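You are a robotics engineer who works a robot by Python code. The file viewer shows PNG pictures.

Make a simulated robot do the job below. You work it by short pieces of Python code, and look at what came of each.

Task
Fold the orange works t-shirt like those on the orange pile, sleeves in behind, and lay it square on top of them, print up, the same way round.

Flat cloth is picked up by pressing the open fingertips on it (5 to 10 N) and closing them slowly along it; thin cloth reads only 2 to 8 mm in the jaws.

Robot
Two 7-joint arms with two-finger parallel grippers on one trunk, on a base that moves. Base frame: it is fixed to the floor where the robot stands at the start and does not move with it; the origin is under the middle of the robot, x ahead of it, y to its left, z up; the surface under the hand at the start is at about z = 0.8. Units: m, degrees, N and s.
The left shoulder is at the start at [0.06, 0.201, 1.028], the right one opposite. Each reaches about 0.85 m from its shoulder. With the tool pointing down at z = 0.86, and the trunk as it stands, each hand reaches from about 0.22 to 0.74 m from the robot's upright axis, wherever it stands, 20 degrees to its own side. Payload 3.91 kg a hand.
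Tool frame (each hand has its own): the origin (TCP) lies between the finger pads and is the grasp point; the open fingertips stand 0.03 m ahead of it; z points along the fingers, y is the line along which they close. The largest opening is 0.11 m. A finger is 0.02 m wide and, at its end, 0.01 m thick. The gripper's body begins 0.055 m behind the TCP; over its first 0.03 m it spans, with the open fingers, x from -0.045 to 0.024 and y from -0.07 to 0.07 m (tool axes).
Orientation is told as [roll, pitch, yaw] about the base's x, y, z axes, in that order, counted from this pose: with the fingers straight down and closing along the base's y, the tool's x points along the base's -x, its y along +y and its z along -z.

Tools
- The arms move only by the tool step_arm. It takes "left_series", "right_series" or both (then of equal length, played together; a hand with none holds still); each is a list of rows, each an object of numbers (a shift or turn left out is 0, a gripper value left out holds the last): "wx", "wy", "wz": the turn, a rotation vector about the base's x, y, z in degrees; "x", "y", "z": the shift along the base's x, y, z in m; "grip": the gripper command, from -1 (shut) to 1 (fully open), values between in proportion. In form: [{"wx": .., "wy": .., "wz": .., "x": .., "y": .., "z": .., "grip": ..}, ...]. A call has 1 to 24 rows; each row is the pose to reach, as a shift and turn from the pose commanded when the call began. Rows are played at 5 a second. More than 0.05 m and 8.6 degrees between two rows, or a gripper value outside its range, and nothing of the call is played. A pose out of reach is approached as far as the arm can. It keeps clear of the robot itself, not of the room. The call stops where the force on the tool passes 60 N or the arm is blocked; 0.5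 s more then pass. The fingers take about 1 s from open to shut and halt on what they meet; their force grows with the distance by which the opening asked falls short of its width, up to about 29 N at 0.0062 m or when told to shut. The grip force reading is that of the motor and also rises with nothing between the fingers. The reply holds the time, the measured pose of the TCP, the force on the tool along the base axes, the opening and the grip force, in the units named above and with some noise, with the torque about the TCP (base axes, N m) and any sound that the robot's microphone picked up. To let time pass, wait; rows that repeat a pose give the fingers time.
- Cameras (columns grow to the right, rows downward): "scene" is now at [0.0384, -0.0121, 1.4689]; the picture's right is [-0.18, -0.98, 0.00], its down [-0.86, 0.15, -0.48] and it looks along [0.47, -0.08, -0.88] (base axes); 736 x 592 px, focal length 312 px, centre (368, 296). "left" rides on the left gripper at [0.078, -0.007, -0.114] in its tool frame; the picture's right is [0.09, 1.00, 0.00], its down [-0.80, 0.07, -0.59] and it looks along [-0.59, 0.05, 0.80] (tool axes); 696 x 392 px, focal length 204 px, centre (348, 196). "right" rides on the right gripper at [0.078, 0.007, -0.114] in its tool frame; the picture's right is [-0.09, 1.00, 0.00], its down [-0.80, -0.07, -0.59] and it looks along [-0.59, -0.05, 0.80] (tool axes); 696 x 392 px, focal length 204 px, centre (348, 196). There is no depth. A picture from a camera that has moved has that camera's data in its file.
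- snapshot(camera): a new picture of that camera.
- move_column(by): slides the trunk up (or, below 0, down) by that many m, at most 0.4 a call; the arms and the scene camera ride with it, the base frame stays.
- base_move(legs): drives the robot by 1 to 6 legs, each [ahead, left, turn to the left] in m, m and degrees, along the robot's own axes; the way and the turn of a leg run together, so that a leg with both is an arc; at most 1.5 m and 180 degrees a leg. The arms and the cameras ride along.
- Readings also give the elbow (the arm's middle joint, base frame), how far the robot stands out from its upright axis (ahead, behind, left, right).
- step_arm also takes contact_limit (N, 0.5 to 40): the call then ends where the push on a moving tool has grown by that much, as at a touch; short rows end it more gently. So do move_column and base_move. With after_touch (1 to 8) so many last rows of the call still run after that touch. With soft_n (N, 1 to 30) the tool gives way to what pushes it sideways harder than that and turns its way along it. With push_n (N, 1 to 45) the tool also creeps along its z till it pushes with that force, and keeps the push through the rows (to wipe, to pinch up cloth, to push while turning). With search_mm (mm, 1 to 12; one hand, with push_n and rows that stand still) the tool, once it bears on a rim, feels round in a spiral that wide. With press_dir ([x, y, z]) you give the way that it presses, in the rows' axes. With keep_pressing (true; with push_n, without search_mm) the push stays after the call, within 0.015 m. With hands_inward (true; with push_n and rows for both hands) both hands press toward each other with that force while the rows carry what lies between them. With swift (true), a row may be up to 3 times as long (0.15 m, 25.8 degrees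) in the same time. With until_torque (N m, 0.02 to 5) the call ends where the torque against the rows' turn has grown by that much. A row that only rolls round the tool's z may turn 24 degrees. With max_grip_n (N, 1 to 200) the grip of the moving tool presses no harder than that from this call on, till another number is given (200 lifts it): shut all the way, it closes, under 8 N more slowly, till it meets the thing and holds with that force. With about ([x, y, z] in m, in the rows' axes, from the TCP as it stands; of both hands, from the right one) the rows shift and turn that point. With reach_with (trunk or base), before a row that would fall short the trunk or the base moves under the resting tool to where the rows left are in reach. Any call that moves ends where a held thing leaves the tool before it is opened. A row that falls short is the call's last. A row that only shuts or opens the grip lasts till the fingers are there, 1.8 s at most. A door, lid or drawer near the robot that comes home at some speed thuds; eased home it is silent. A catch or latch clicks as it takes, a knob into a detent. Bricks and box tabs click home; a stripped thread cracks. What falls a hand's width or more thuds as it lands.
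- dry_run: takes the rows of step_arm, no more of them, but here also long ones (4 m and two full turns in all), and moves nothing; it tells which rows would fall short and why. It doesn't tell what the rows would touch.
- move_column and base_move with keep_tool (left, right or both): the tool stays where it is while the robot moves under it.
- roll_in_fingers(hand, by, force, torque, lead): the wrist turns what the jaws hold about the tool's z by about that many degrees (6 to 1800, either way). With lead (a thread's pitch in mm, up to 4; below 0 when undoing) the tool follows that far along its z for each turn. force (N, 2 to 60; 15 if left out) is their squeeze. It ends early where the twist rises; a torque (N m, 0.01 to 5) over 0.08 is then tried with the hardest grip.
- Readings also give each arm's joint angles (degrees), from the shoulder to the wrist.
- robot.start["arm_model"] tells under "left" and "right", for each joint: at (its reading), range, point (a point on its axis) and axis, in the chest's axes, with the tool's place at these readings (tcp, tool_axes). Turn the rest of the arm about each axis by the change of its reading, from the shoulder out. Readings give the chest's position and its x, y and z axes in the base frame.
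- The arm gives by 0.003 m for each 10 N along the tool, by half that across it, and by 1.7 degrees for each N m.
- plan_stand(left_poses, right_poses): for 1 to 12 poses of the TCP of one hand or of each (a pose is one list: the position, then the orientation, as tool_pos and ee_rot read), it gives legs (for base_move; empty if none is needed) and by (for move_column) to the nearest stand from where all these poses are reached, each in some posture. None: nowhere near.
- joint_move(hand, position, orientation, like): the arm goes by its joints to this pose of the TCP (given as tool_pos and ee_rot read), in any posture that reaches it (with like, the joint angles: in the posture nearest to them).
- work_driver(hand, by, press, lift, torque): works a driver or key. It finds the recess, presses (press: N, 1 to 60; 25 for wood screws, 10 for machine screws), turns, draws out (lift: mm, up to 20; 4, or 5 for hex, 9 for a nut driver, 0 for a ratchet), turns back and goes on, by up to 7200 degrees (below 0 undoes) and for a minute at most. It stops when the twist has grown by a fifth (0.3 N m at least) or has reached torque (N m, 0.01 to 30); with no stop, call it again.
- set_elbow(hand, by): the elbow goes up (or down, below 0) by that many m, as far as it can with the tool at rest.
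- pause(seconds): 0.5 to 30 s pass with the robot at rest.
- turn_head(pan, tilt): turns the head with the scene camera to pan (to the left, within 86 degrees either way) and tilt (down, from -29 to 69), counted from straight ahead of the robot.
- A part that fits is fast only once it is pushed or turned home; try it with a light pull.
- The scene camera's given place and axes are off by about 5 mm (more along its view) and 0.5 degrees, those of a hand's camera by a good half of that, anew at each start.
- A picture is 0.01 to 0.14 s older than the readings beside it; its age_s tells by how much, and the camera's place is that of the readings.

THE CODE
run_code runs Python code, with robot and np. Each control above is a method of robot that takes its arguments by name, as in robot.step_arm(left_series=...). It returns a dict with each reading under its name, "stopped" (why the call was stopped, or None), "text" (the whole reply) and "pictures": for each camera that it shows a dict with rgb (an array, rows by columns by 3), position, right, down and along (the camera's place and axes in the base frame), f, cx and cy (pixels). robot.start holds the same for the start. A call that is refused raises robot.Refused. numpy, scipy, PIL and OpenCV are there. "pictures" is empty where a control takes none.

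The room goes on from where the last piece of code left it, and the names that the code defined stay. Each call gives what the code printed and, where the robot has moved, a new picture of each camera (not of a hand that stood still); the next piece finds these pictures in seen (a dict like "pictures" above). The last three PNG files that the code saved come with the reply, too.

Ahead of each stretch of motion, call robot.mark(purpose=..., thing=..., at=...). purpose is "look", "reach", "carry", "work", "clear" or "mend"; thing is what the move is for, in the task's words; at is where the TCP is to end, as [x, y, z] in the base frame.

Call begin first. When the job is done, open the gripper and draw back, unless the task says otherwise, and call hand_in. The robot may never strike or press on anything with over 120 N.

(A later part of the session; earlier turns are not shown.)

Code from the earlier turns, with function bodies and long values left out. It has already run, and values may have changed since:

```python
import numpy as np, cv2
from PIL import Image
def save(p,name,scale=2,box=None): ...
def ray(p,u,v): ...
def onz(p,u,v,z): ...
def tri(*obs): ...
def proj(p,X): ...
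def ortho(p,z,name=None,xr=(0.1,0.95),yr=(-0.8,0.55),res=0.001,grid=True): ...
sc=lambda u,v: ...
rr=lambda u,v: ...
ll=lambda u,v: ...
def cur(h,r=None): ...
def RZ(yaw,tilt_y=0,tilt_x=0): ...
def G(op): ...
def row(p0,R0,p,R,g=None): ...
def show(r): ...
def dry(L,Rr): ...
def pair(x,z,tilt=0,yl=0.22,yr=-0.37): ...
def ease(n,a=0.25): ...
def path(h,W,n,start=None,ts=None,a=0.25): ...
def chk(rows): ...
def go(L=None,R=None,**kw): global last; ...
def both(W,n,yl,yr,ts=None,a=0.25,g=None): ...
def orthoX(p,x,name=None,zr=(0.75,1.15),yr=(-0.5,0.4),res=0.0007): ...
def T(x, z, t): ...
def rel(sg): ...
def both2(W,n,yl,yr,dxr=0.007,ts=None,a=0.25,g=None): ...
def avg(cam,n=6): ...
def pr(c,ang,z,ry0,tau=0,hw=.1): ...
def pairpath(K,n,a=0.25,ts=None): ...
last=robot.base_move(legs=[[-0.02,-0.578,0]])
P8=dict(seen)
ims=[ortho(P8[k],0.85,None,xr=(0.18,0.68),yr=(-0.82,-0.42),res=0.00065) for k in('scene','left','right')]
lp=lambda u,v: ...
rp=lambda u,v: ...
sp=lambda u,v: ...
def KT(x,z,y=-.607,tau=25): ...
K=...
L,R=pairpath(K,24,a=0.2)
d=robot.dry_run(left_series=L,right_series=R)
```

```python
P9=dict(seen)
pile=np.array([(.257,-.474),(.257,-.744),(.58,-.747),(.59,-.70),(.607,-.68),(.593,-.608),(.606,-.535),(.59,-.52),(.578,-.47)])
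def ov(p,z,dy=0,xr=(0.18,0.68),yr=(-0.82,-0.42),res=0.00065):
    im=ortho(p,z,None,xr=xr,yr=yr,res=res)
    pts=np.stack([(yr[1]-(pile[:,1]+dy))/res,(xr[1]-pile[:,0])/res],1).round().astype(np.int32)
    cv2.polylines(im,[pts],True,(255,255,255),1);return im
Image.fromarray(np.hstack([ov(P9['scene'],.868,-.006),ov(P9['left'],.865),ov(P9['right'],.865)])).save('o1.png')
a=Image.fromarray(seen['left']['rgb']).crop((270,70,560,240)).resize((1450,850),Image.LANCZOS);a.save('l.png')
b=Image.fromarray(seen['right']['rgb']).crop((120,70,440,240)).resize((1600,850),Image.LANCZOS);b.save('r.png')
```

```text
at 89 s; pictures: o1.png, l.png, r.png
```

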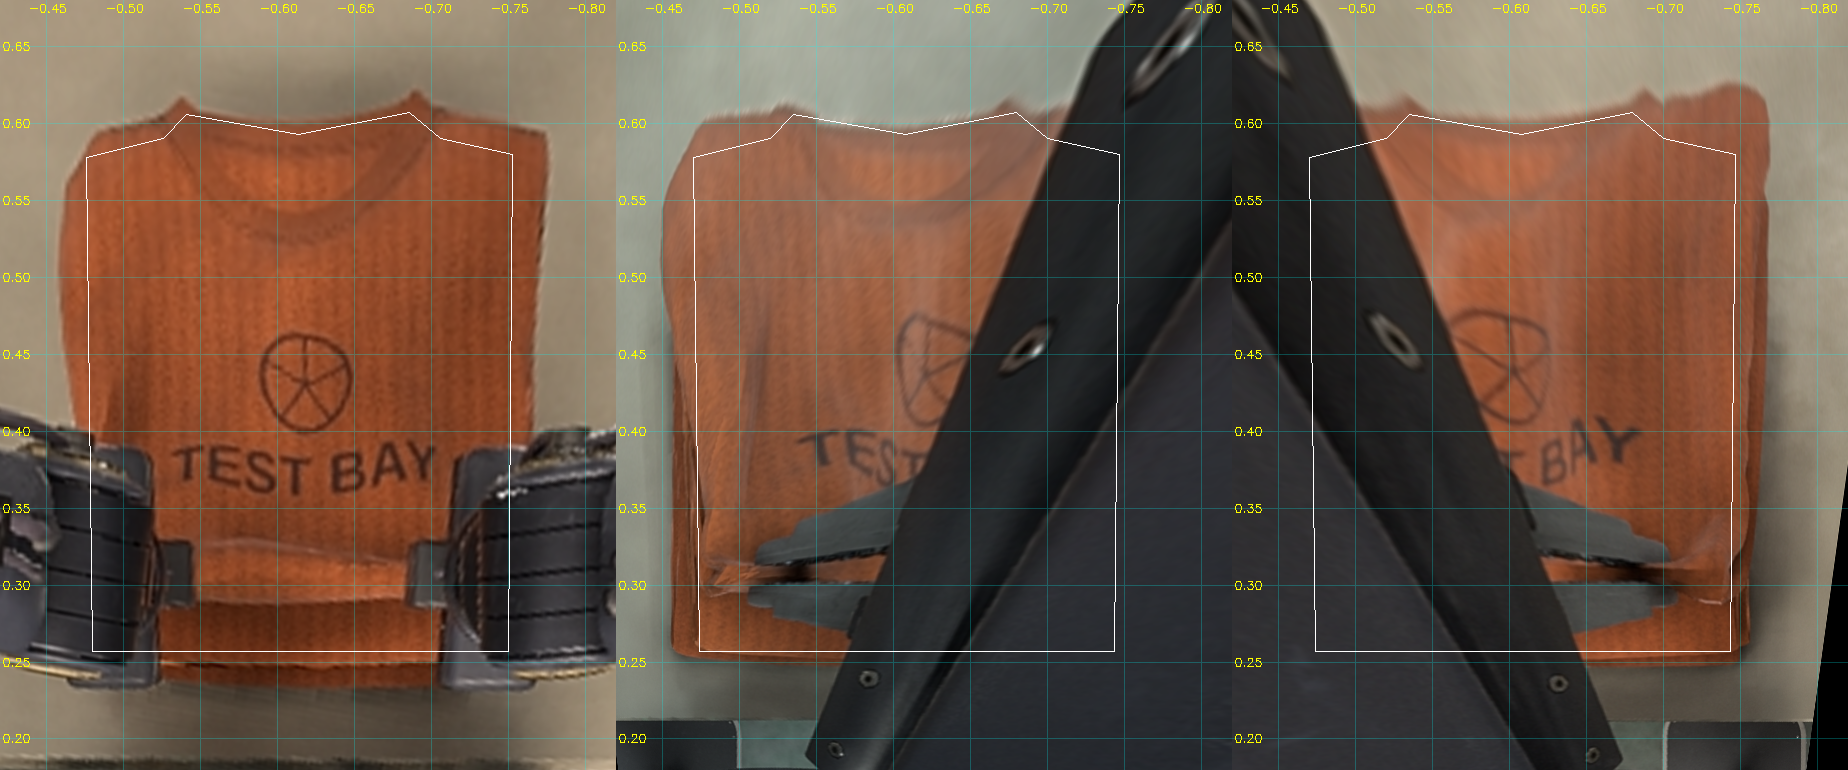

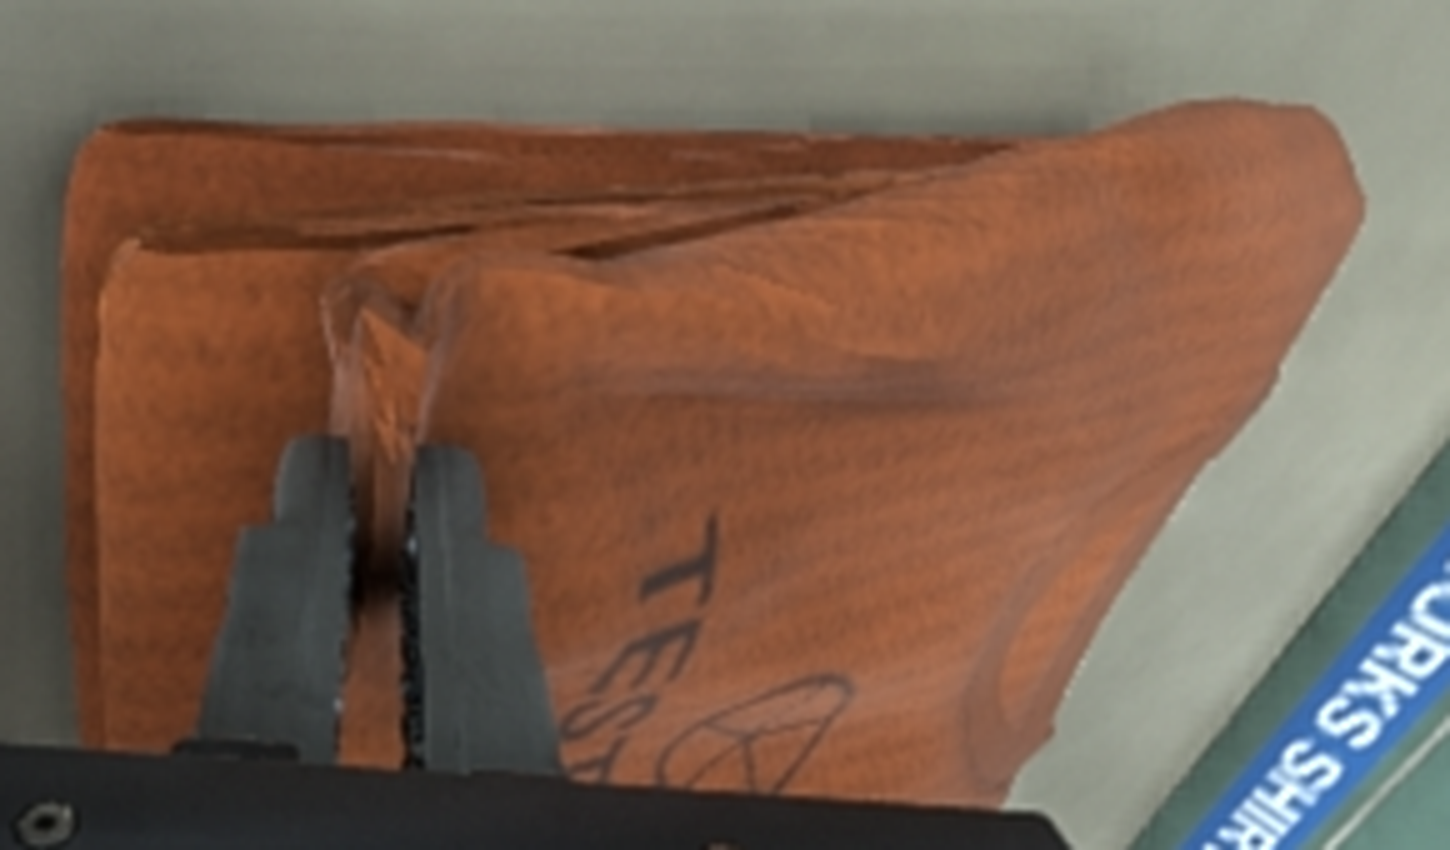

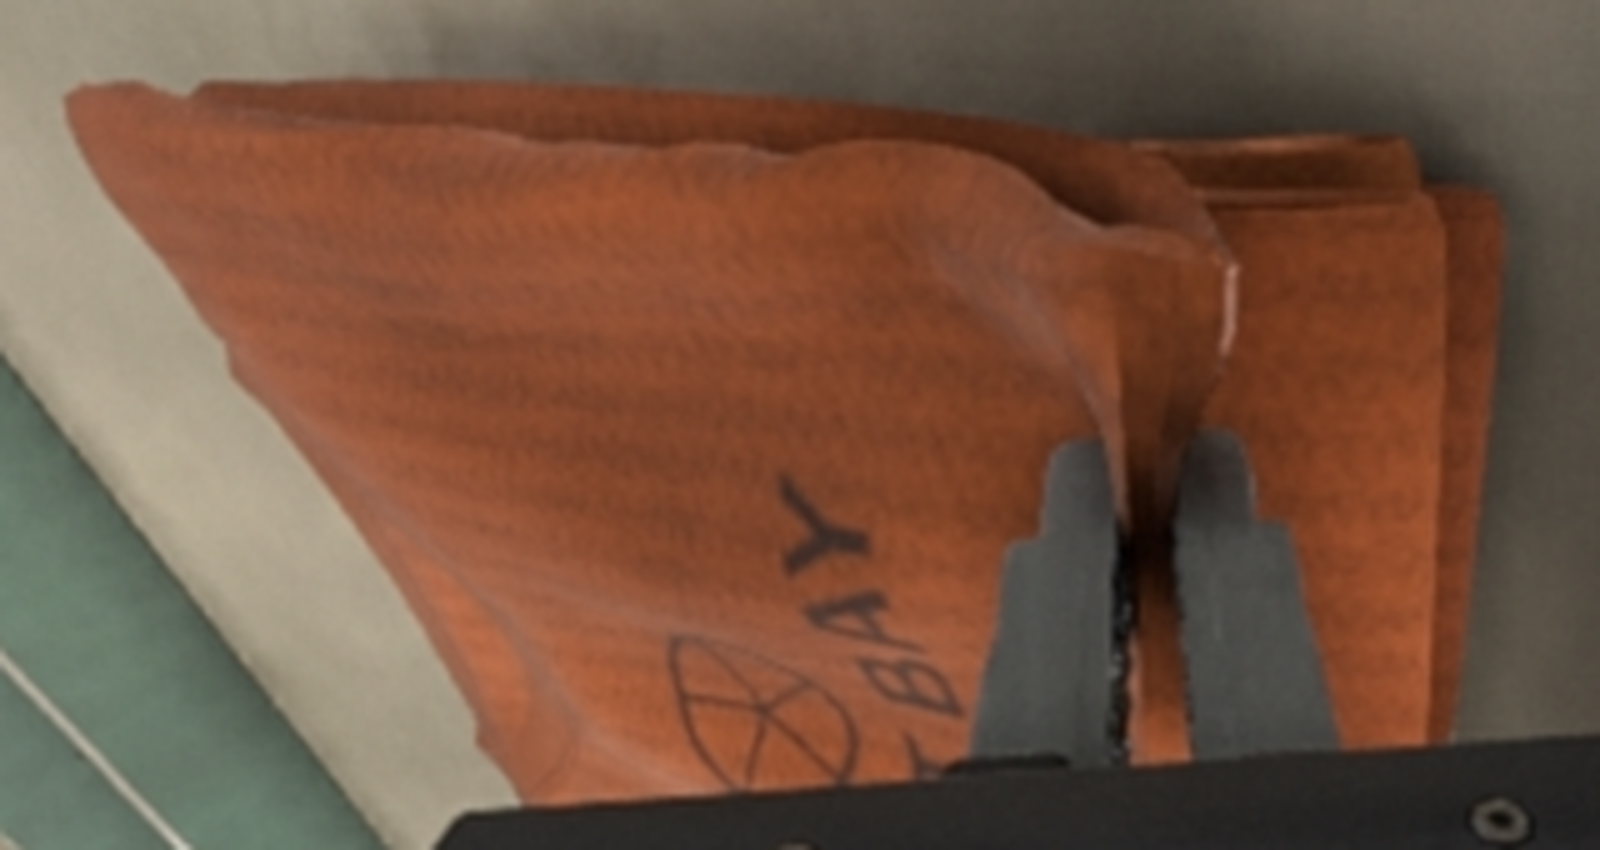

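```python
K=[KT(.2975,.888),KT(.286,.879,-.604),KT(.277,.873,-.602)]
L,R=pairpath(K,5)
d=robot.dry_run(left_series=L,right_series=R);print(d['text'])
if 'every row' in d['text']:
    r=go(L,R,contact_limit=5)
```

```text
(np.float64(0.0065), np.float64(0.36)) (np.float64(0.0065), np.float64(0.1))
every row is in reach
t 92.7 stopped None
left [0.2648, -0.4999, 0.9008] [25.3, 0.2, -90.1] F [2.0, -0.3, 2.2] op 0.0081 29.2 q [-51.6, 20.9, -7.2, 145.4, -75.1, 30.3, 22.2] elb [0.115, -0.355, 1.356]
right [0.2646, -0.704, 0.9006] [-25.0, 0.0, 89.9] F [1.3, 1.0, 1.5] op 0.0072 17.1 q [7.7, 17.5, 44.2, 150.2, -85.5, 41.7, 18.2] elb [0.136, -0.901, 1.325]
base [-0.0207, -0.5782, -0.3] chest [-0.0209, -0.5754, 1.0267]
at 93 s; pictures: scene, right, left
```

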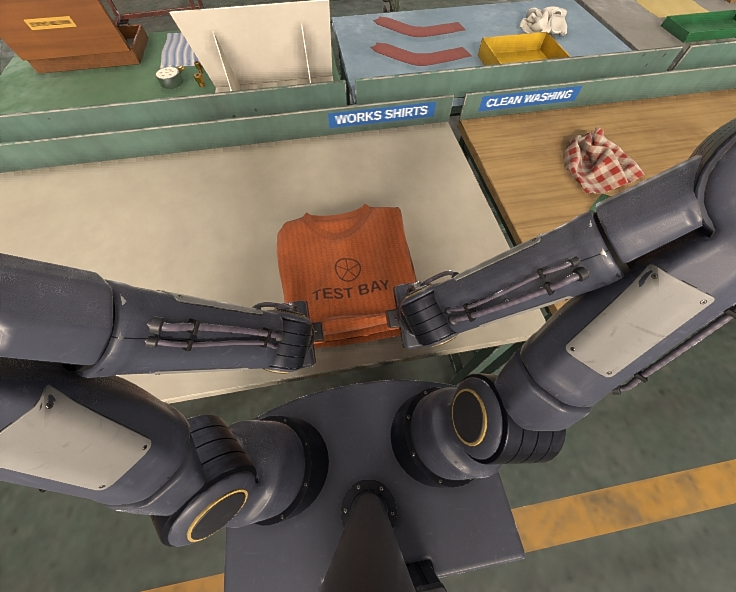

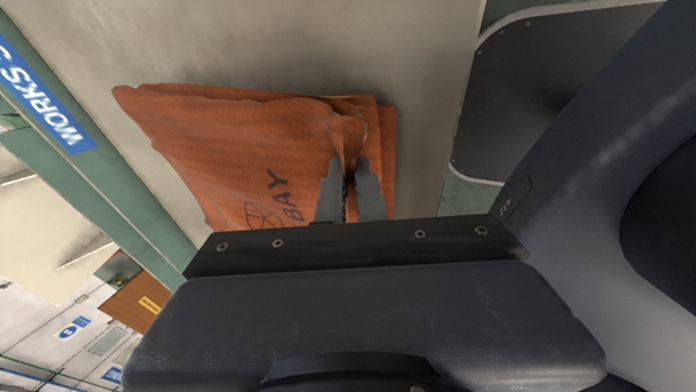

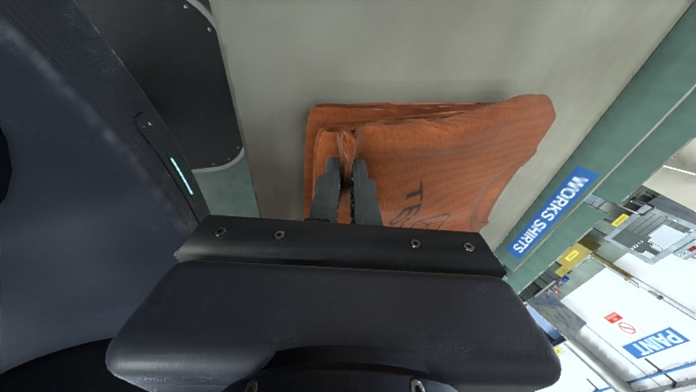

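```python
P10=dict(seen)
Image.fromarray(np.hstack([ov(P10['scene'],.868,-.006),ov(P10['left'],.865),ov(P10['right'],.865)])).save('o1.png')
```

```text
at 93 s; pictures: o1.png
```

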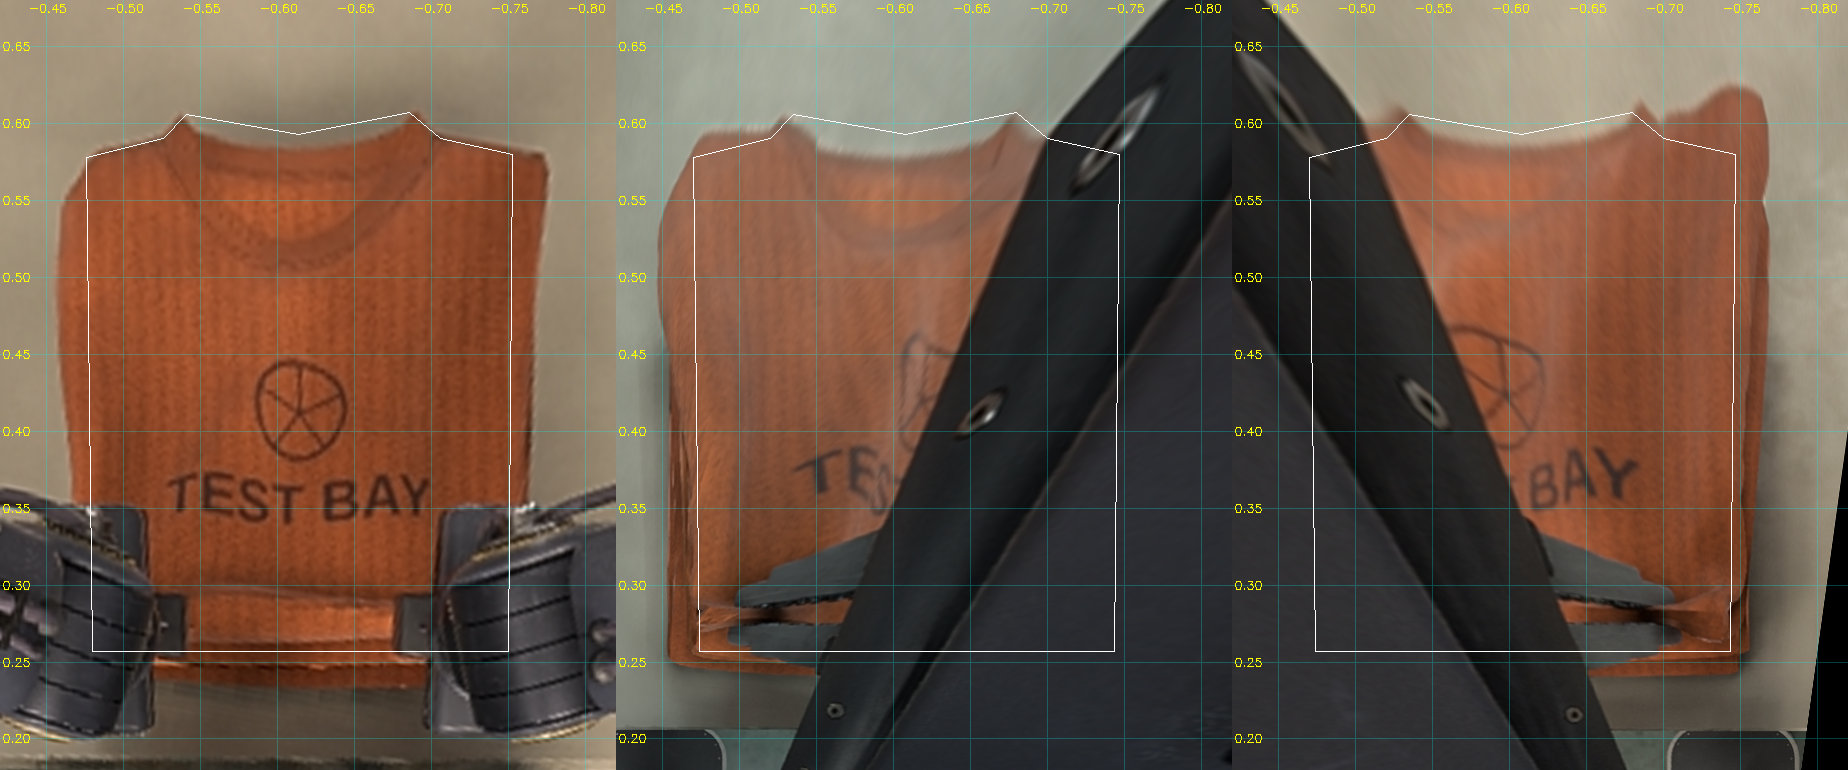

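```python
g=G(0.032)
def rel2(sy):
    rows=[dict(z=.002,grip=G(0.018)),dict(z=.004,grip=g),dict(x=-.001,z=.006,grip=g)]
    for dx,dy,dz,w in[(-.004,0,.012,0),(-.009,0,.024,1),(-.013,0,.042,3),(-.013,.004,.062,7),(-.008,.016,.082,12),(0,.034,.098,17),(.008,.048,.108,21),(.011,.054,.112,23)]:
        rows.append(dict(x=dx,y=dy*sy,z=dz,wy=w,grip=g))
    return rows
L,R=rel2(1),rel2(-1)
d=robot.dry_run(left_series=L,right_series=R);print(d['text'])
if 'every row' in d['text']:
    robot.mark(purpose='clear',thing='orange works t-shirt on the pile',at=[.276,-.446,1.013])
    r=go(L,R)
```

```text
every row is in reach
t 97.0 stopped None
left [0.2748, -0.4457, 1.0121] [1.9, 0.0, -90.4] F [-0.2, -0.3, -0.3] op 0.0321 0.1 q [-36.2, 1.7, -6.5, 124.2, -20.2, 64.1, -50.2] elb [0.048, -0.264, 1.346]
right [0.2757, -0.7576, 1.012] [-2.2, -0.1, 90.1] F [-0.1, 0.1, -0.2] op 0.0324 0.1 q [17.6, -4.1, 36.2, 125.3, -19.3, 63.6, -62.9] elb [0.013, -0.886, 1.346]
base [-0.0207, -0.5782, -0.3] chest [-0.0212, -0.5752, 1.0267]
at 97 s; pictures: scene, right, left
```

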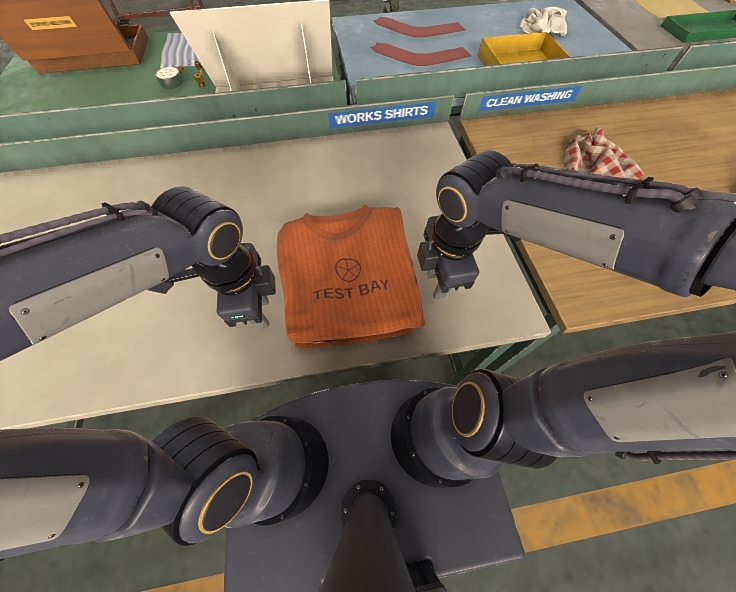

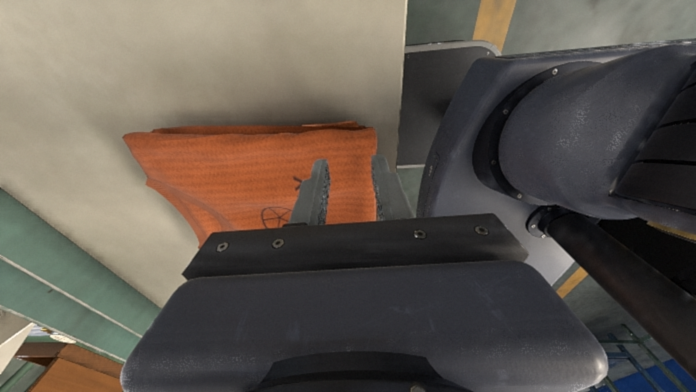

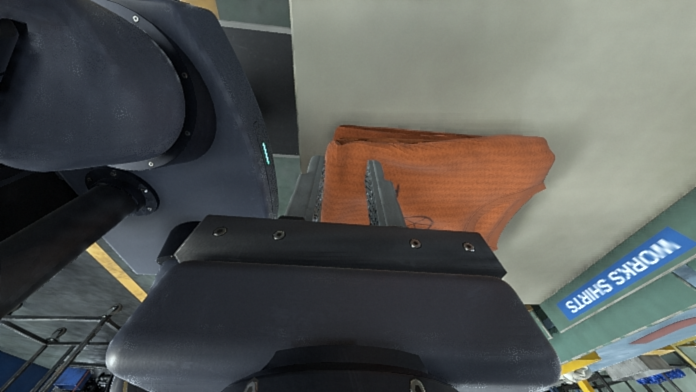

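```python
P11={k:avg(k,4) for k in('scene','left','right')}
Image.fromarray(np.hstack([ov(P11['scene'],.872,-.006),ov(P11['left'],.872),ov(P11['right'],.872)])).save('o1.png')
a=Image.fromarray(P11['left']['rgb']).crop((300,110,580,260)).resize((1400,750),Image.LANCZOS)
b=Image.fromarray(P11['right']['rgb']).crop((110,110,390,260)).resize((1400,750),Image.LANCZOS)
Image.fromarray(np.vstack([np.array(a),np.array(b)])).save('z.png')
save(P11['scene'],'s.png',7,(260,190,440,360))
```

```text
at 97 s; pictures: o1.png, z.png, s.png
```

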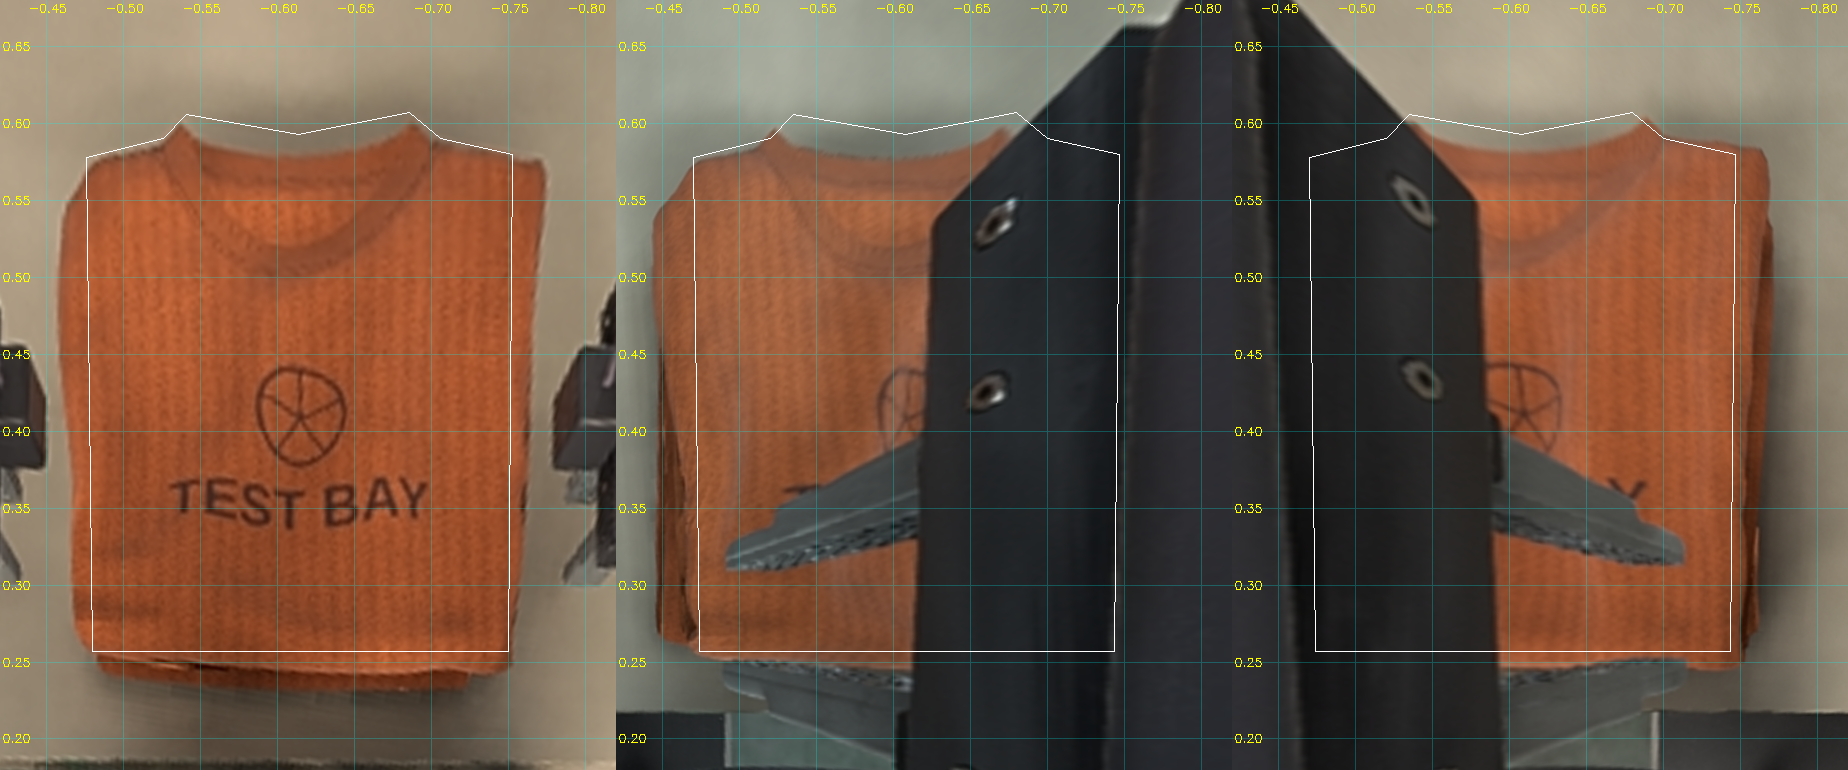

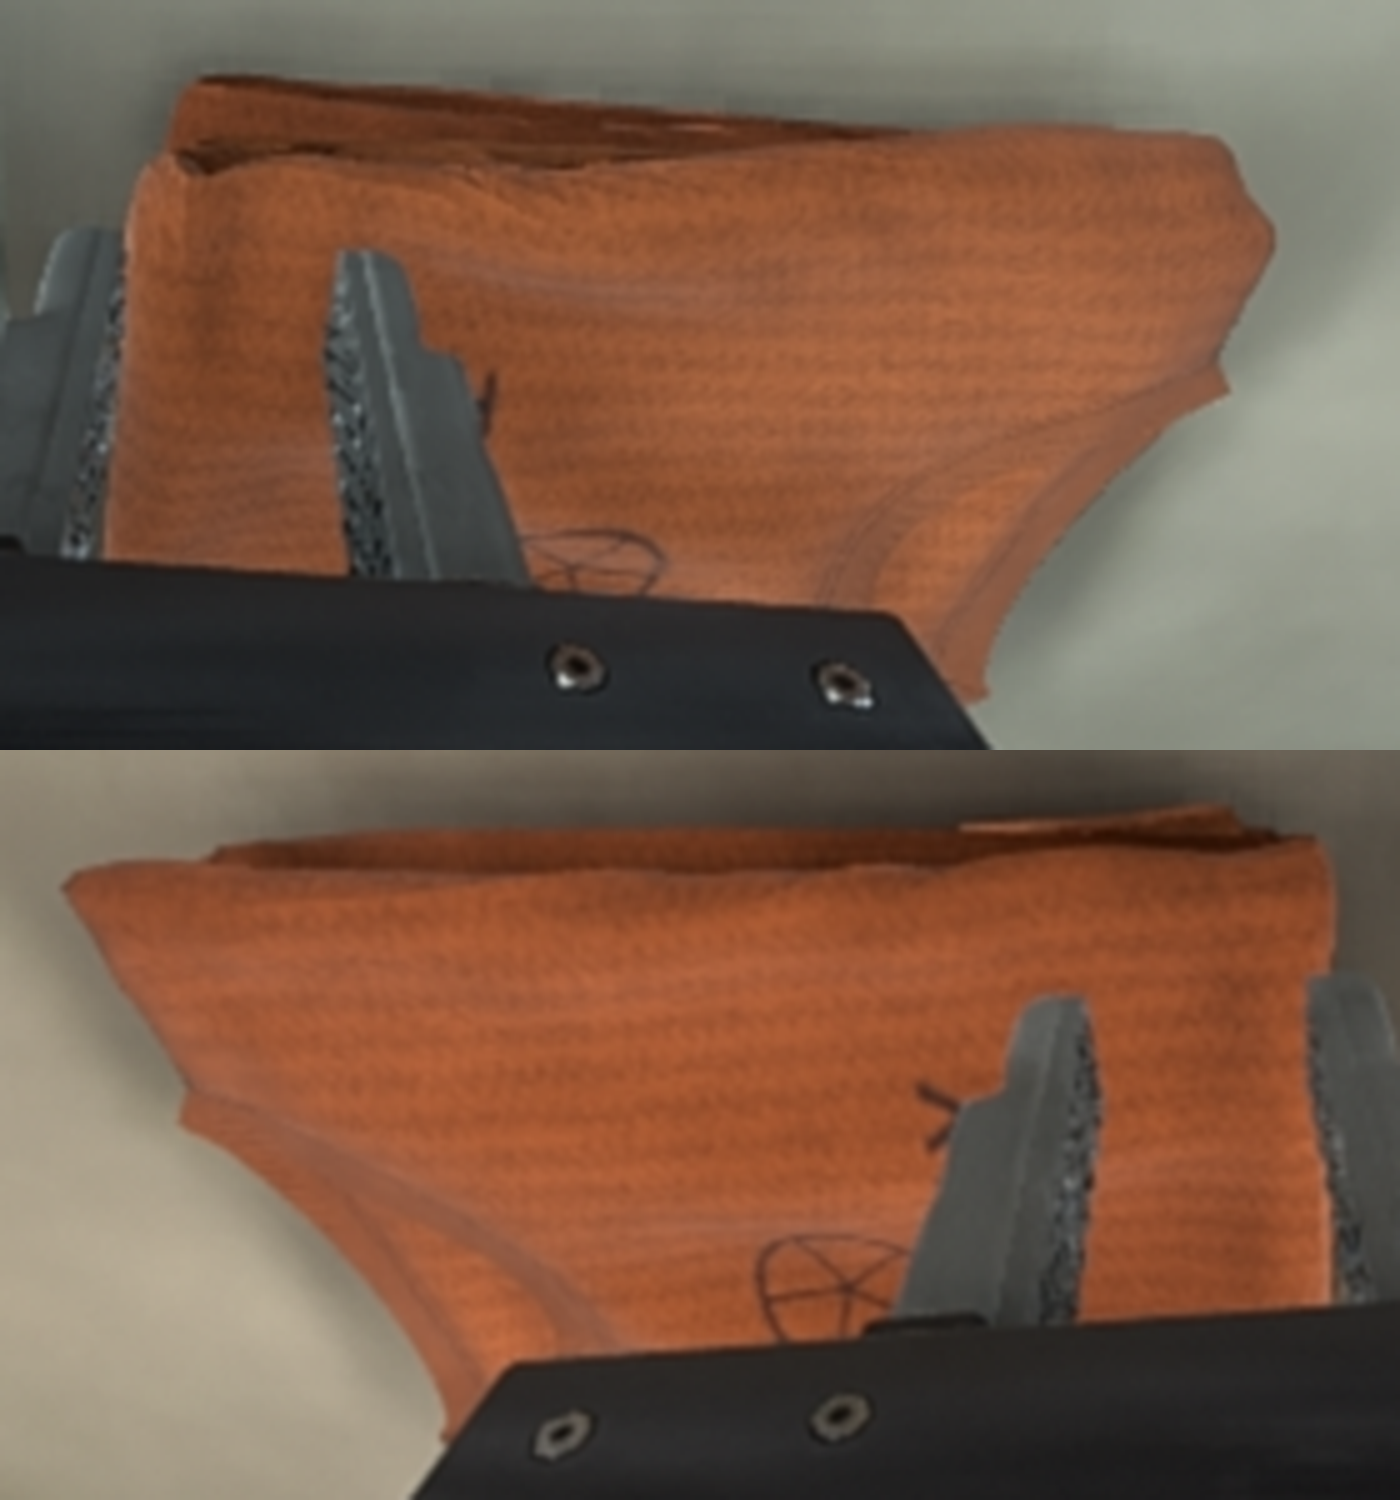

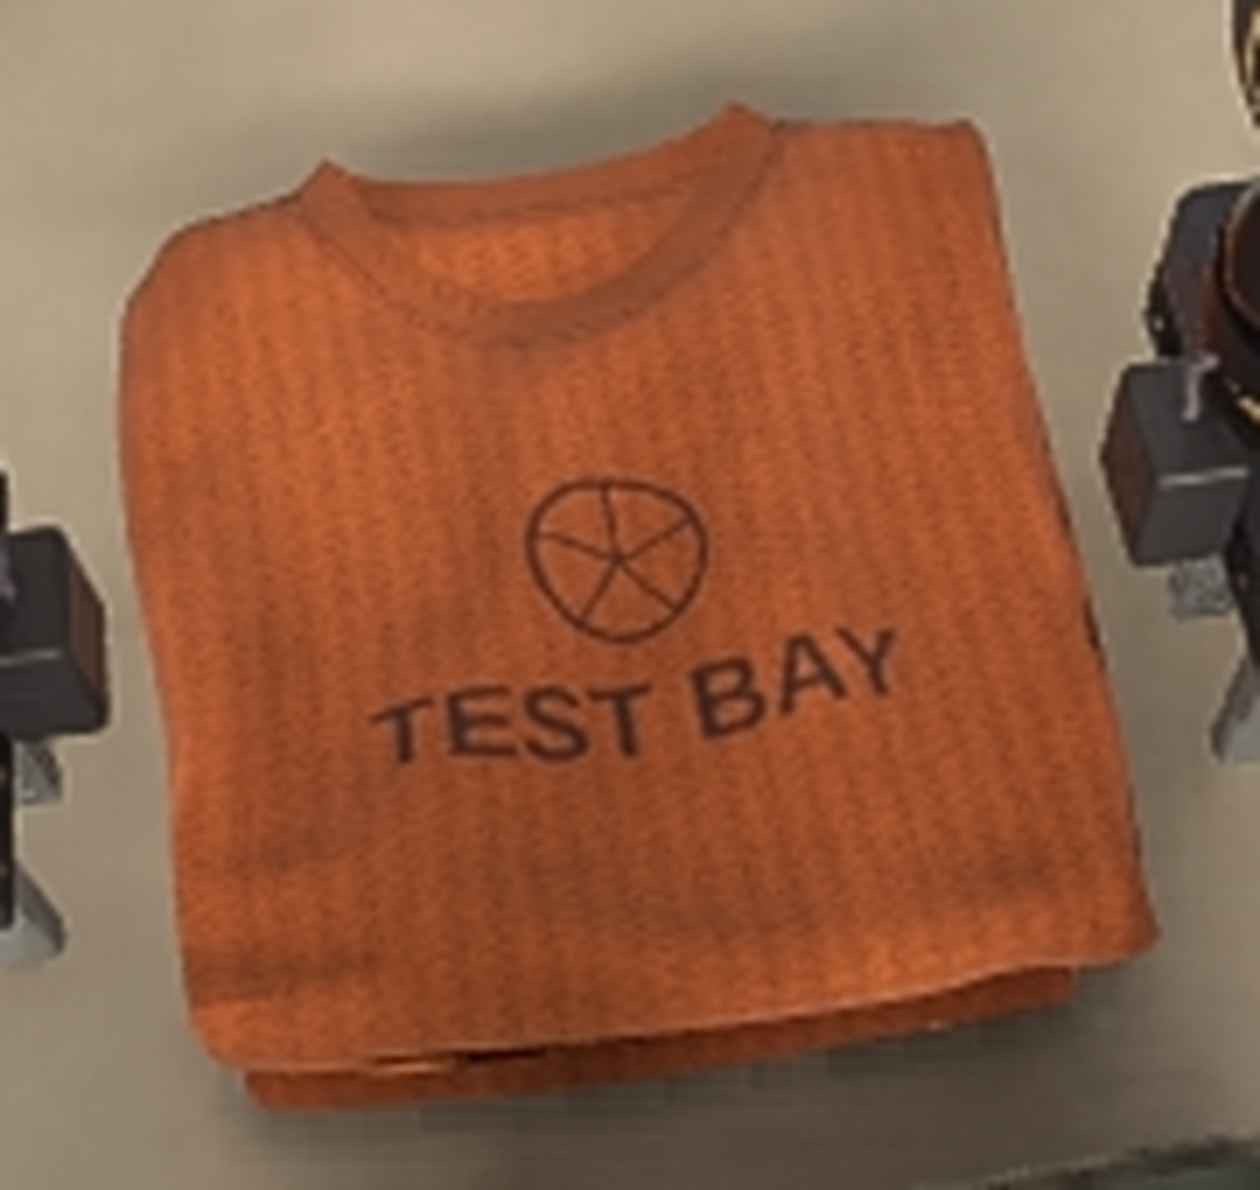

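```python
s_=lambda u,v:(P11['scene'],260+u/7,190+v/7)
l_=lambda u,v:(P11['left'],300+u/5,110+v/5)
r_=lambda u,v:(P11['right'],110+u/5,110+(v-750)/5)
print('logo',tri(s_(617,560),l_(577,568),r_(848,1288)))
print('collar L',tri(s_(326,159),l_(1230,392)))
print('collar R',tri(s_(734,101),r_(180,1122),l_(988,698)))
print('left corner low',tri(s_(127,300),l_(1220,140)))
print('left corner top',tri(s_(178,232),l_(1276,238)))
print('right shoulder',tri(s_(974,124),r_(62,888)))
print('near right',tri(s_(1158,940),r_(1316,838)))
print('near left',tri(s_(205,1050),l_(150,165)))
print('Y',tri(s_(893,630),r_(920,1085)))
print('T',tri(s_(372,718),l_(493,372)))
```

```text
logo (array([ 0.4107, -0.6117,  0.8708]), array([0.0032, 0.0019, 0.0022]))
collar L (array([ 0.6221, -0.5351,  0.8512]), array([0.0011, 0.0011]))
collar R (array([ 0.6127, -0.687 ,  0.8619]), array([0.0033, 0.0027, 0.0021]))
left corner low (array([ 0.5783, -0.4557,  0.8361]), array([0.0007, 0.0007]))
left corner top (array([ 0.5942, -0.4784,  0.8537]), array([0.0014, 0.0014]))
right shoulder (array([ 0.5598, -0.7684,  0.8888]), array([0.0014, 0.0014]))
near right (array([ 0.2485, -0.7518,  0.8693]), array([0.0009, 0.0009]))
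near left (array([ 0.2596, -0.4709,  0.8755]), array([0.0031, 0.0031]))
Y (array([ 0.3607, -0.6951,  0.8831]), array([0.0009, 0.0009]))
T (array([ 0.3634, -0.5299,  0.8711]), array([0.0015, 0.0015]))
at 97 s; pictures: none, as the robot has not moved
```

```python
robot.mark(purpose='clear',thing='orange works t-shirt on the pile',at=[.28,-.416,1.052])
def rr_(sy): return [dict(x=.005*s,y=.03*s*sy,z=.04*s,grip=float(min(1,G(.032)+(1-G(.032))*s*1.3))) for s in ease(5)]
L,R=rr_(1),rr_(-1)
d=robot.dry_run(left_series=L,right_series=R);print(d['text'])
if 'every row' in d['text']:
    r=go(L,R)
p=robot.snapshot(camera='scene')['pictures']['scene']
Image.fromarray(np.hstack([ov(P8['scene'],.85,-.006),ov(p,.872,-.006)])).save('o1.png')
```

```text
every row is in reach
t 98.5 stopped None
left [0.28, -0.4151, 1.0521] [1.8, -0.1, -90.5] F [0.1, 0.1, -0.3] op 0.1098 0.1 q [-34.4, -3.7, -7.7, 119.1, -20.0, 73.1, -56.3] elb [0.0229, -0.247, 1.34]
right [0.2807, -0.7873, 1.0521] [-2.1, 0.1, 90.1] F [0.0, 0.4, -0.1] op 0.1095 0.1 q [19.0, -8.9, 31.9, 119.2, -16.3, 71.4, -72.7] elb [-0.014, -0.875, 1.346]
base [-0.0207, -0.5782, -0.3] chest [-0.0213, -0.5751, 1.0267]
at 98 s; pictures: scene, right, left, o1.png
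```

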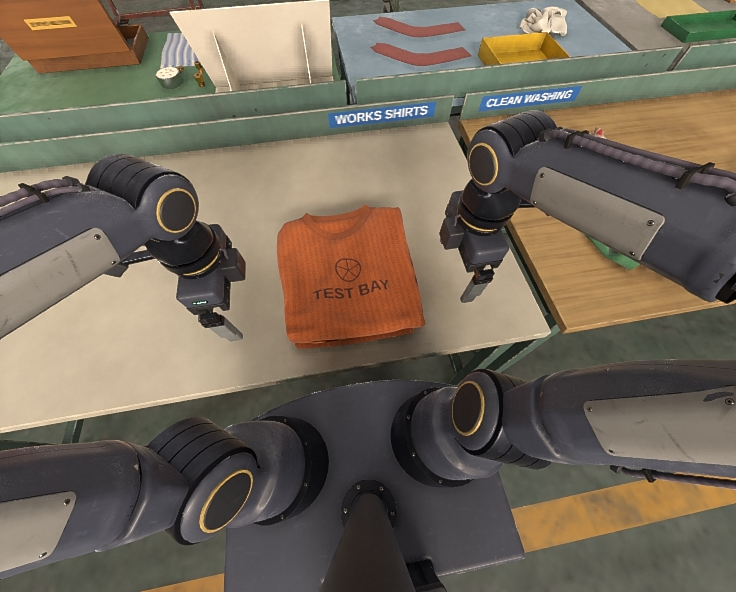

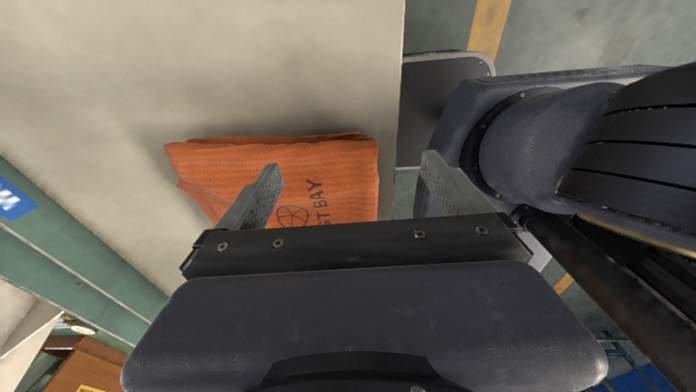

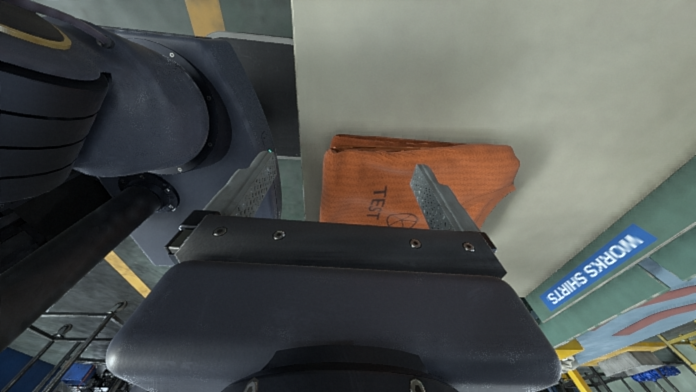

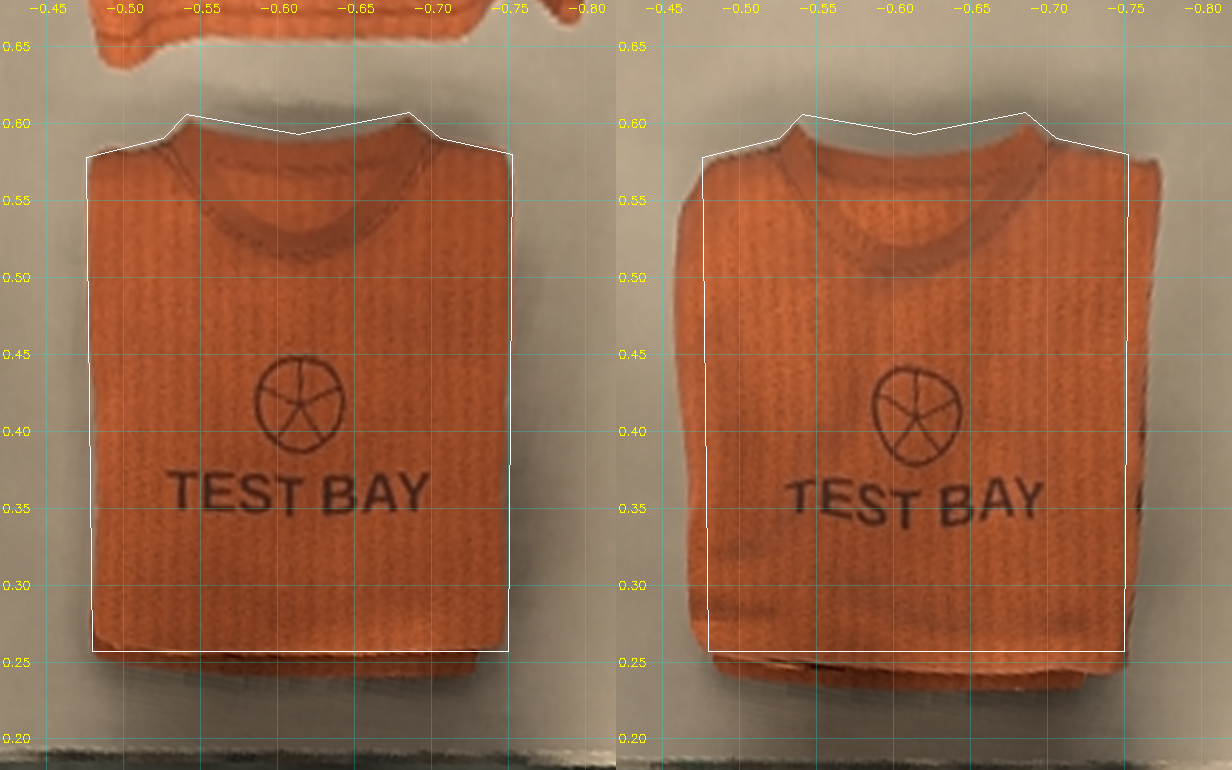

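Request:
hand_in()

```text
Handed in.
```

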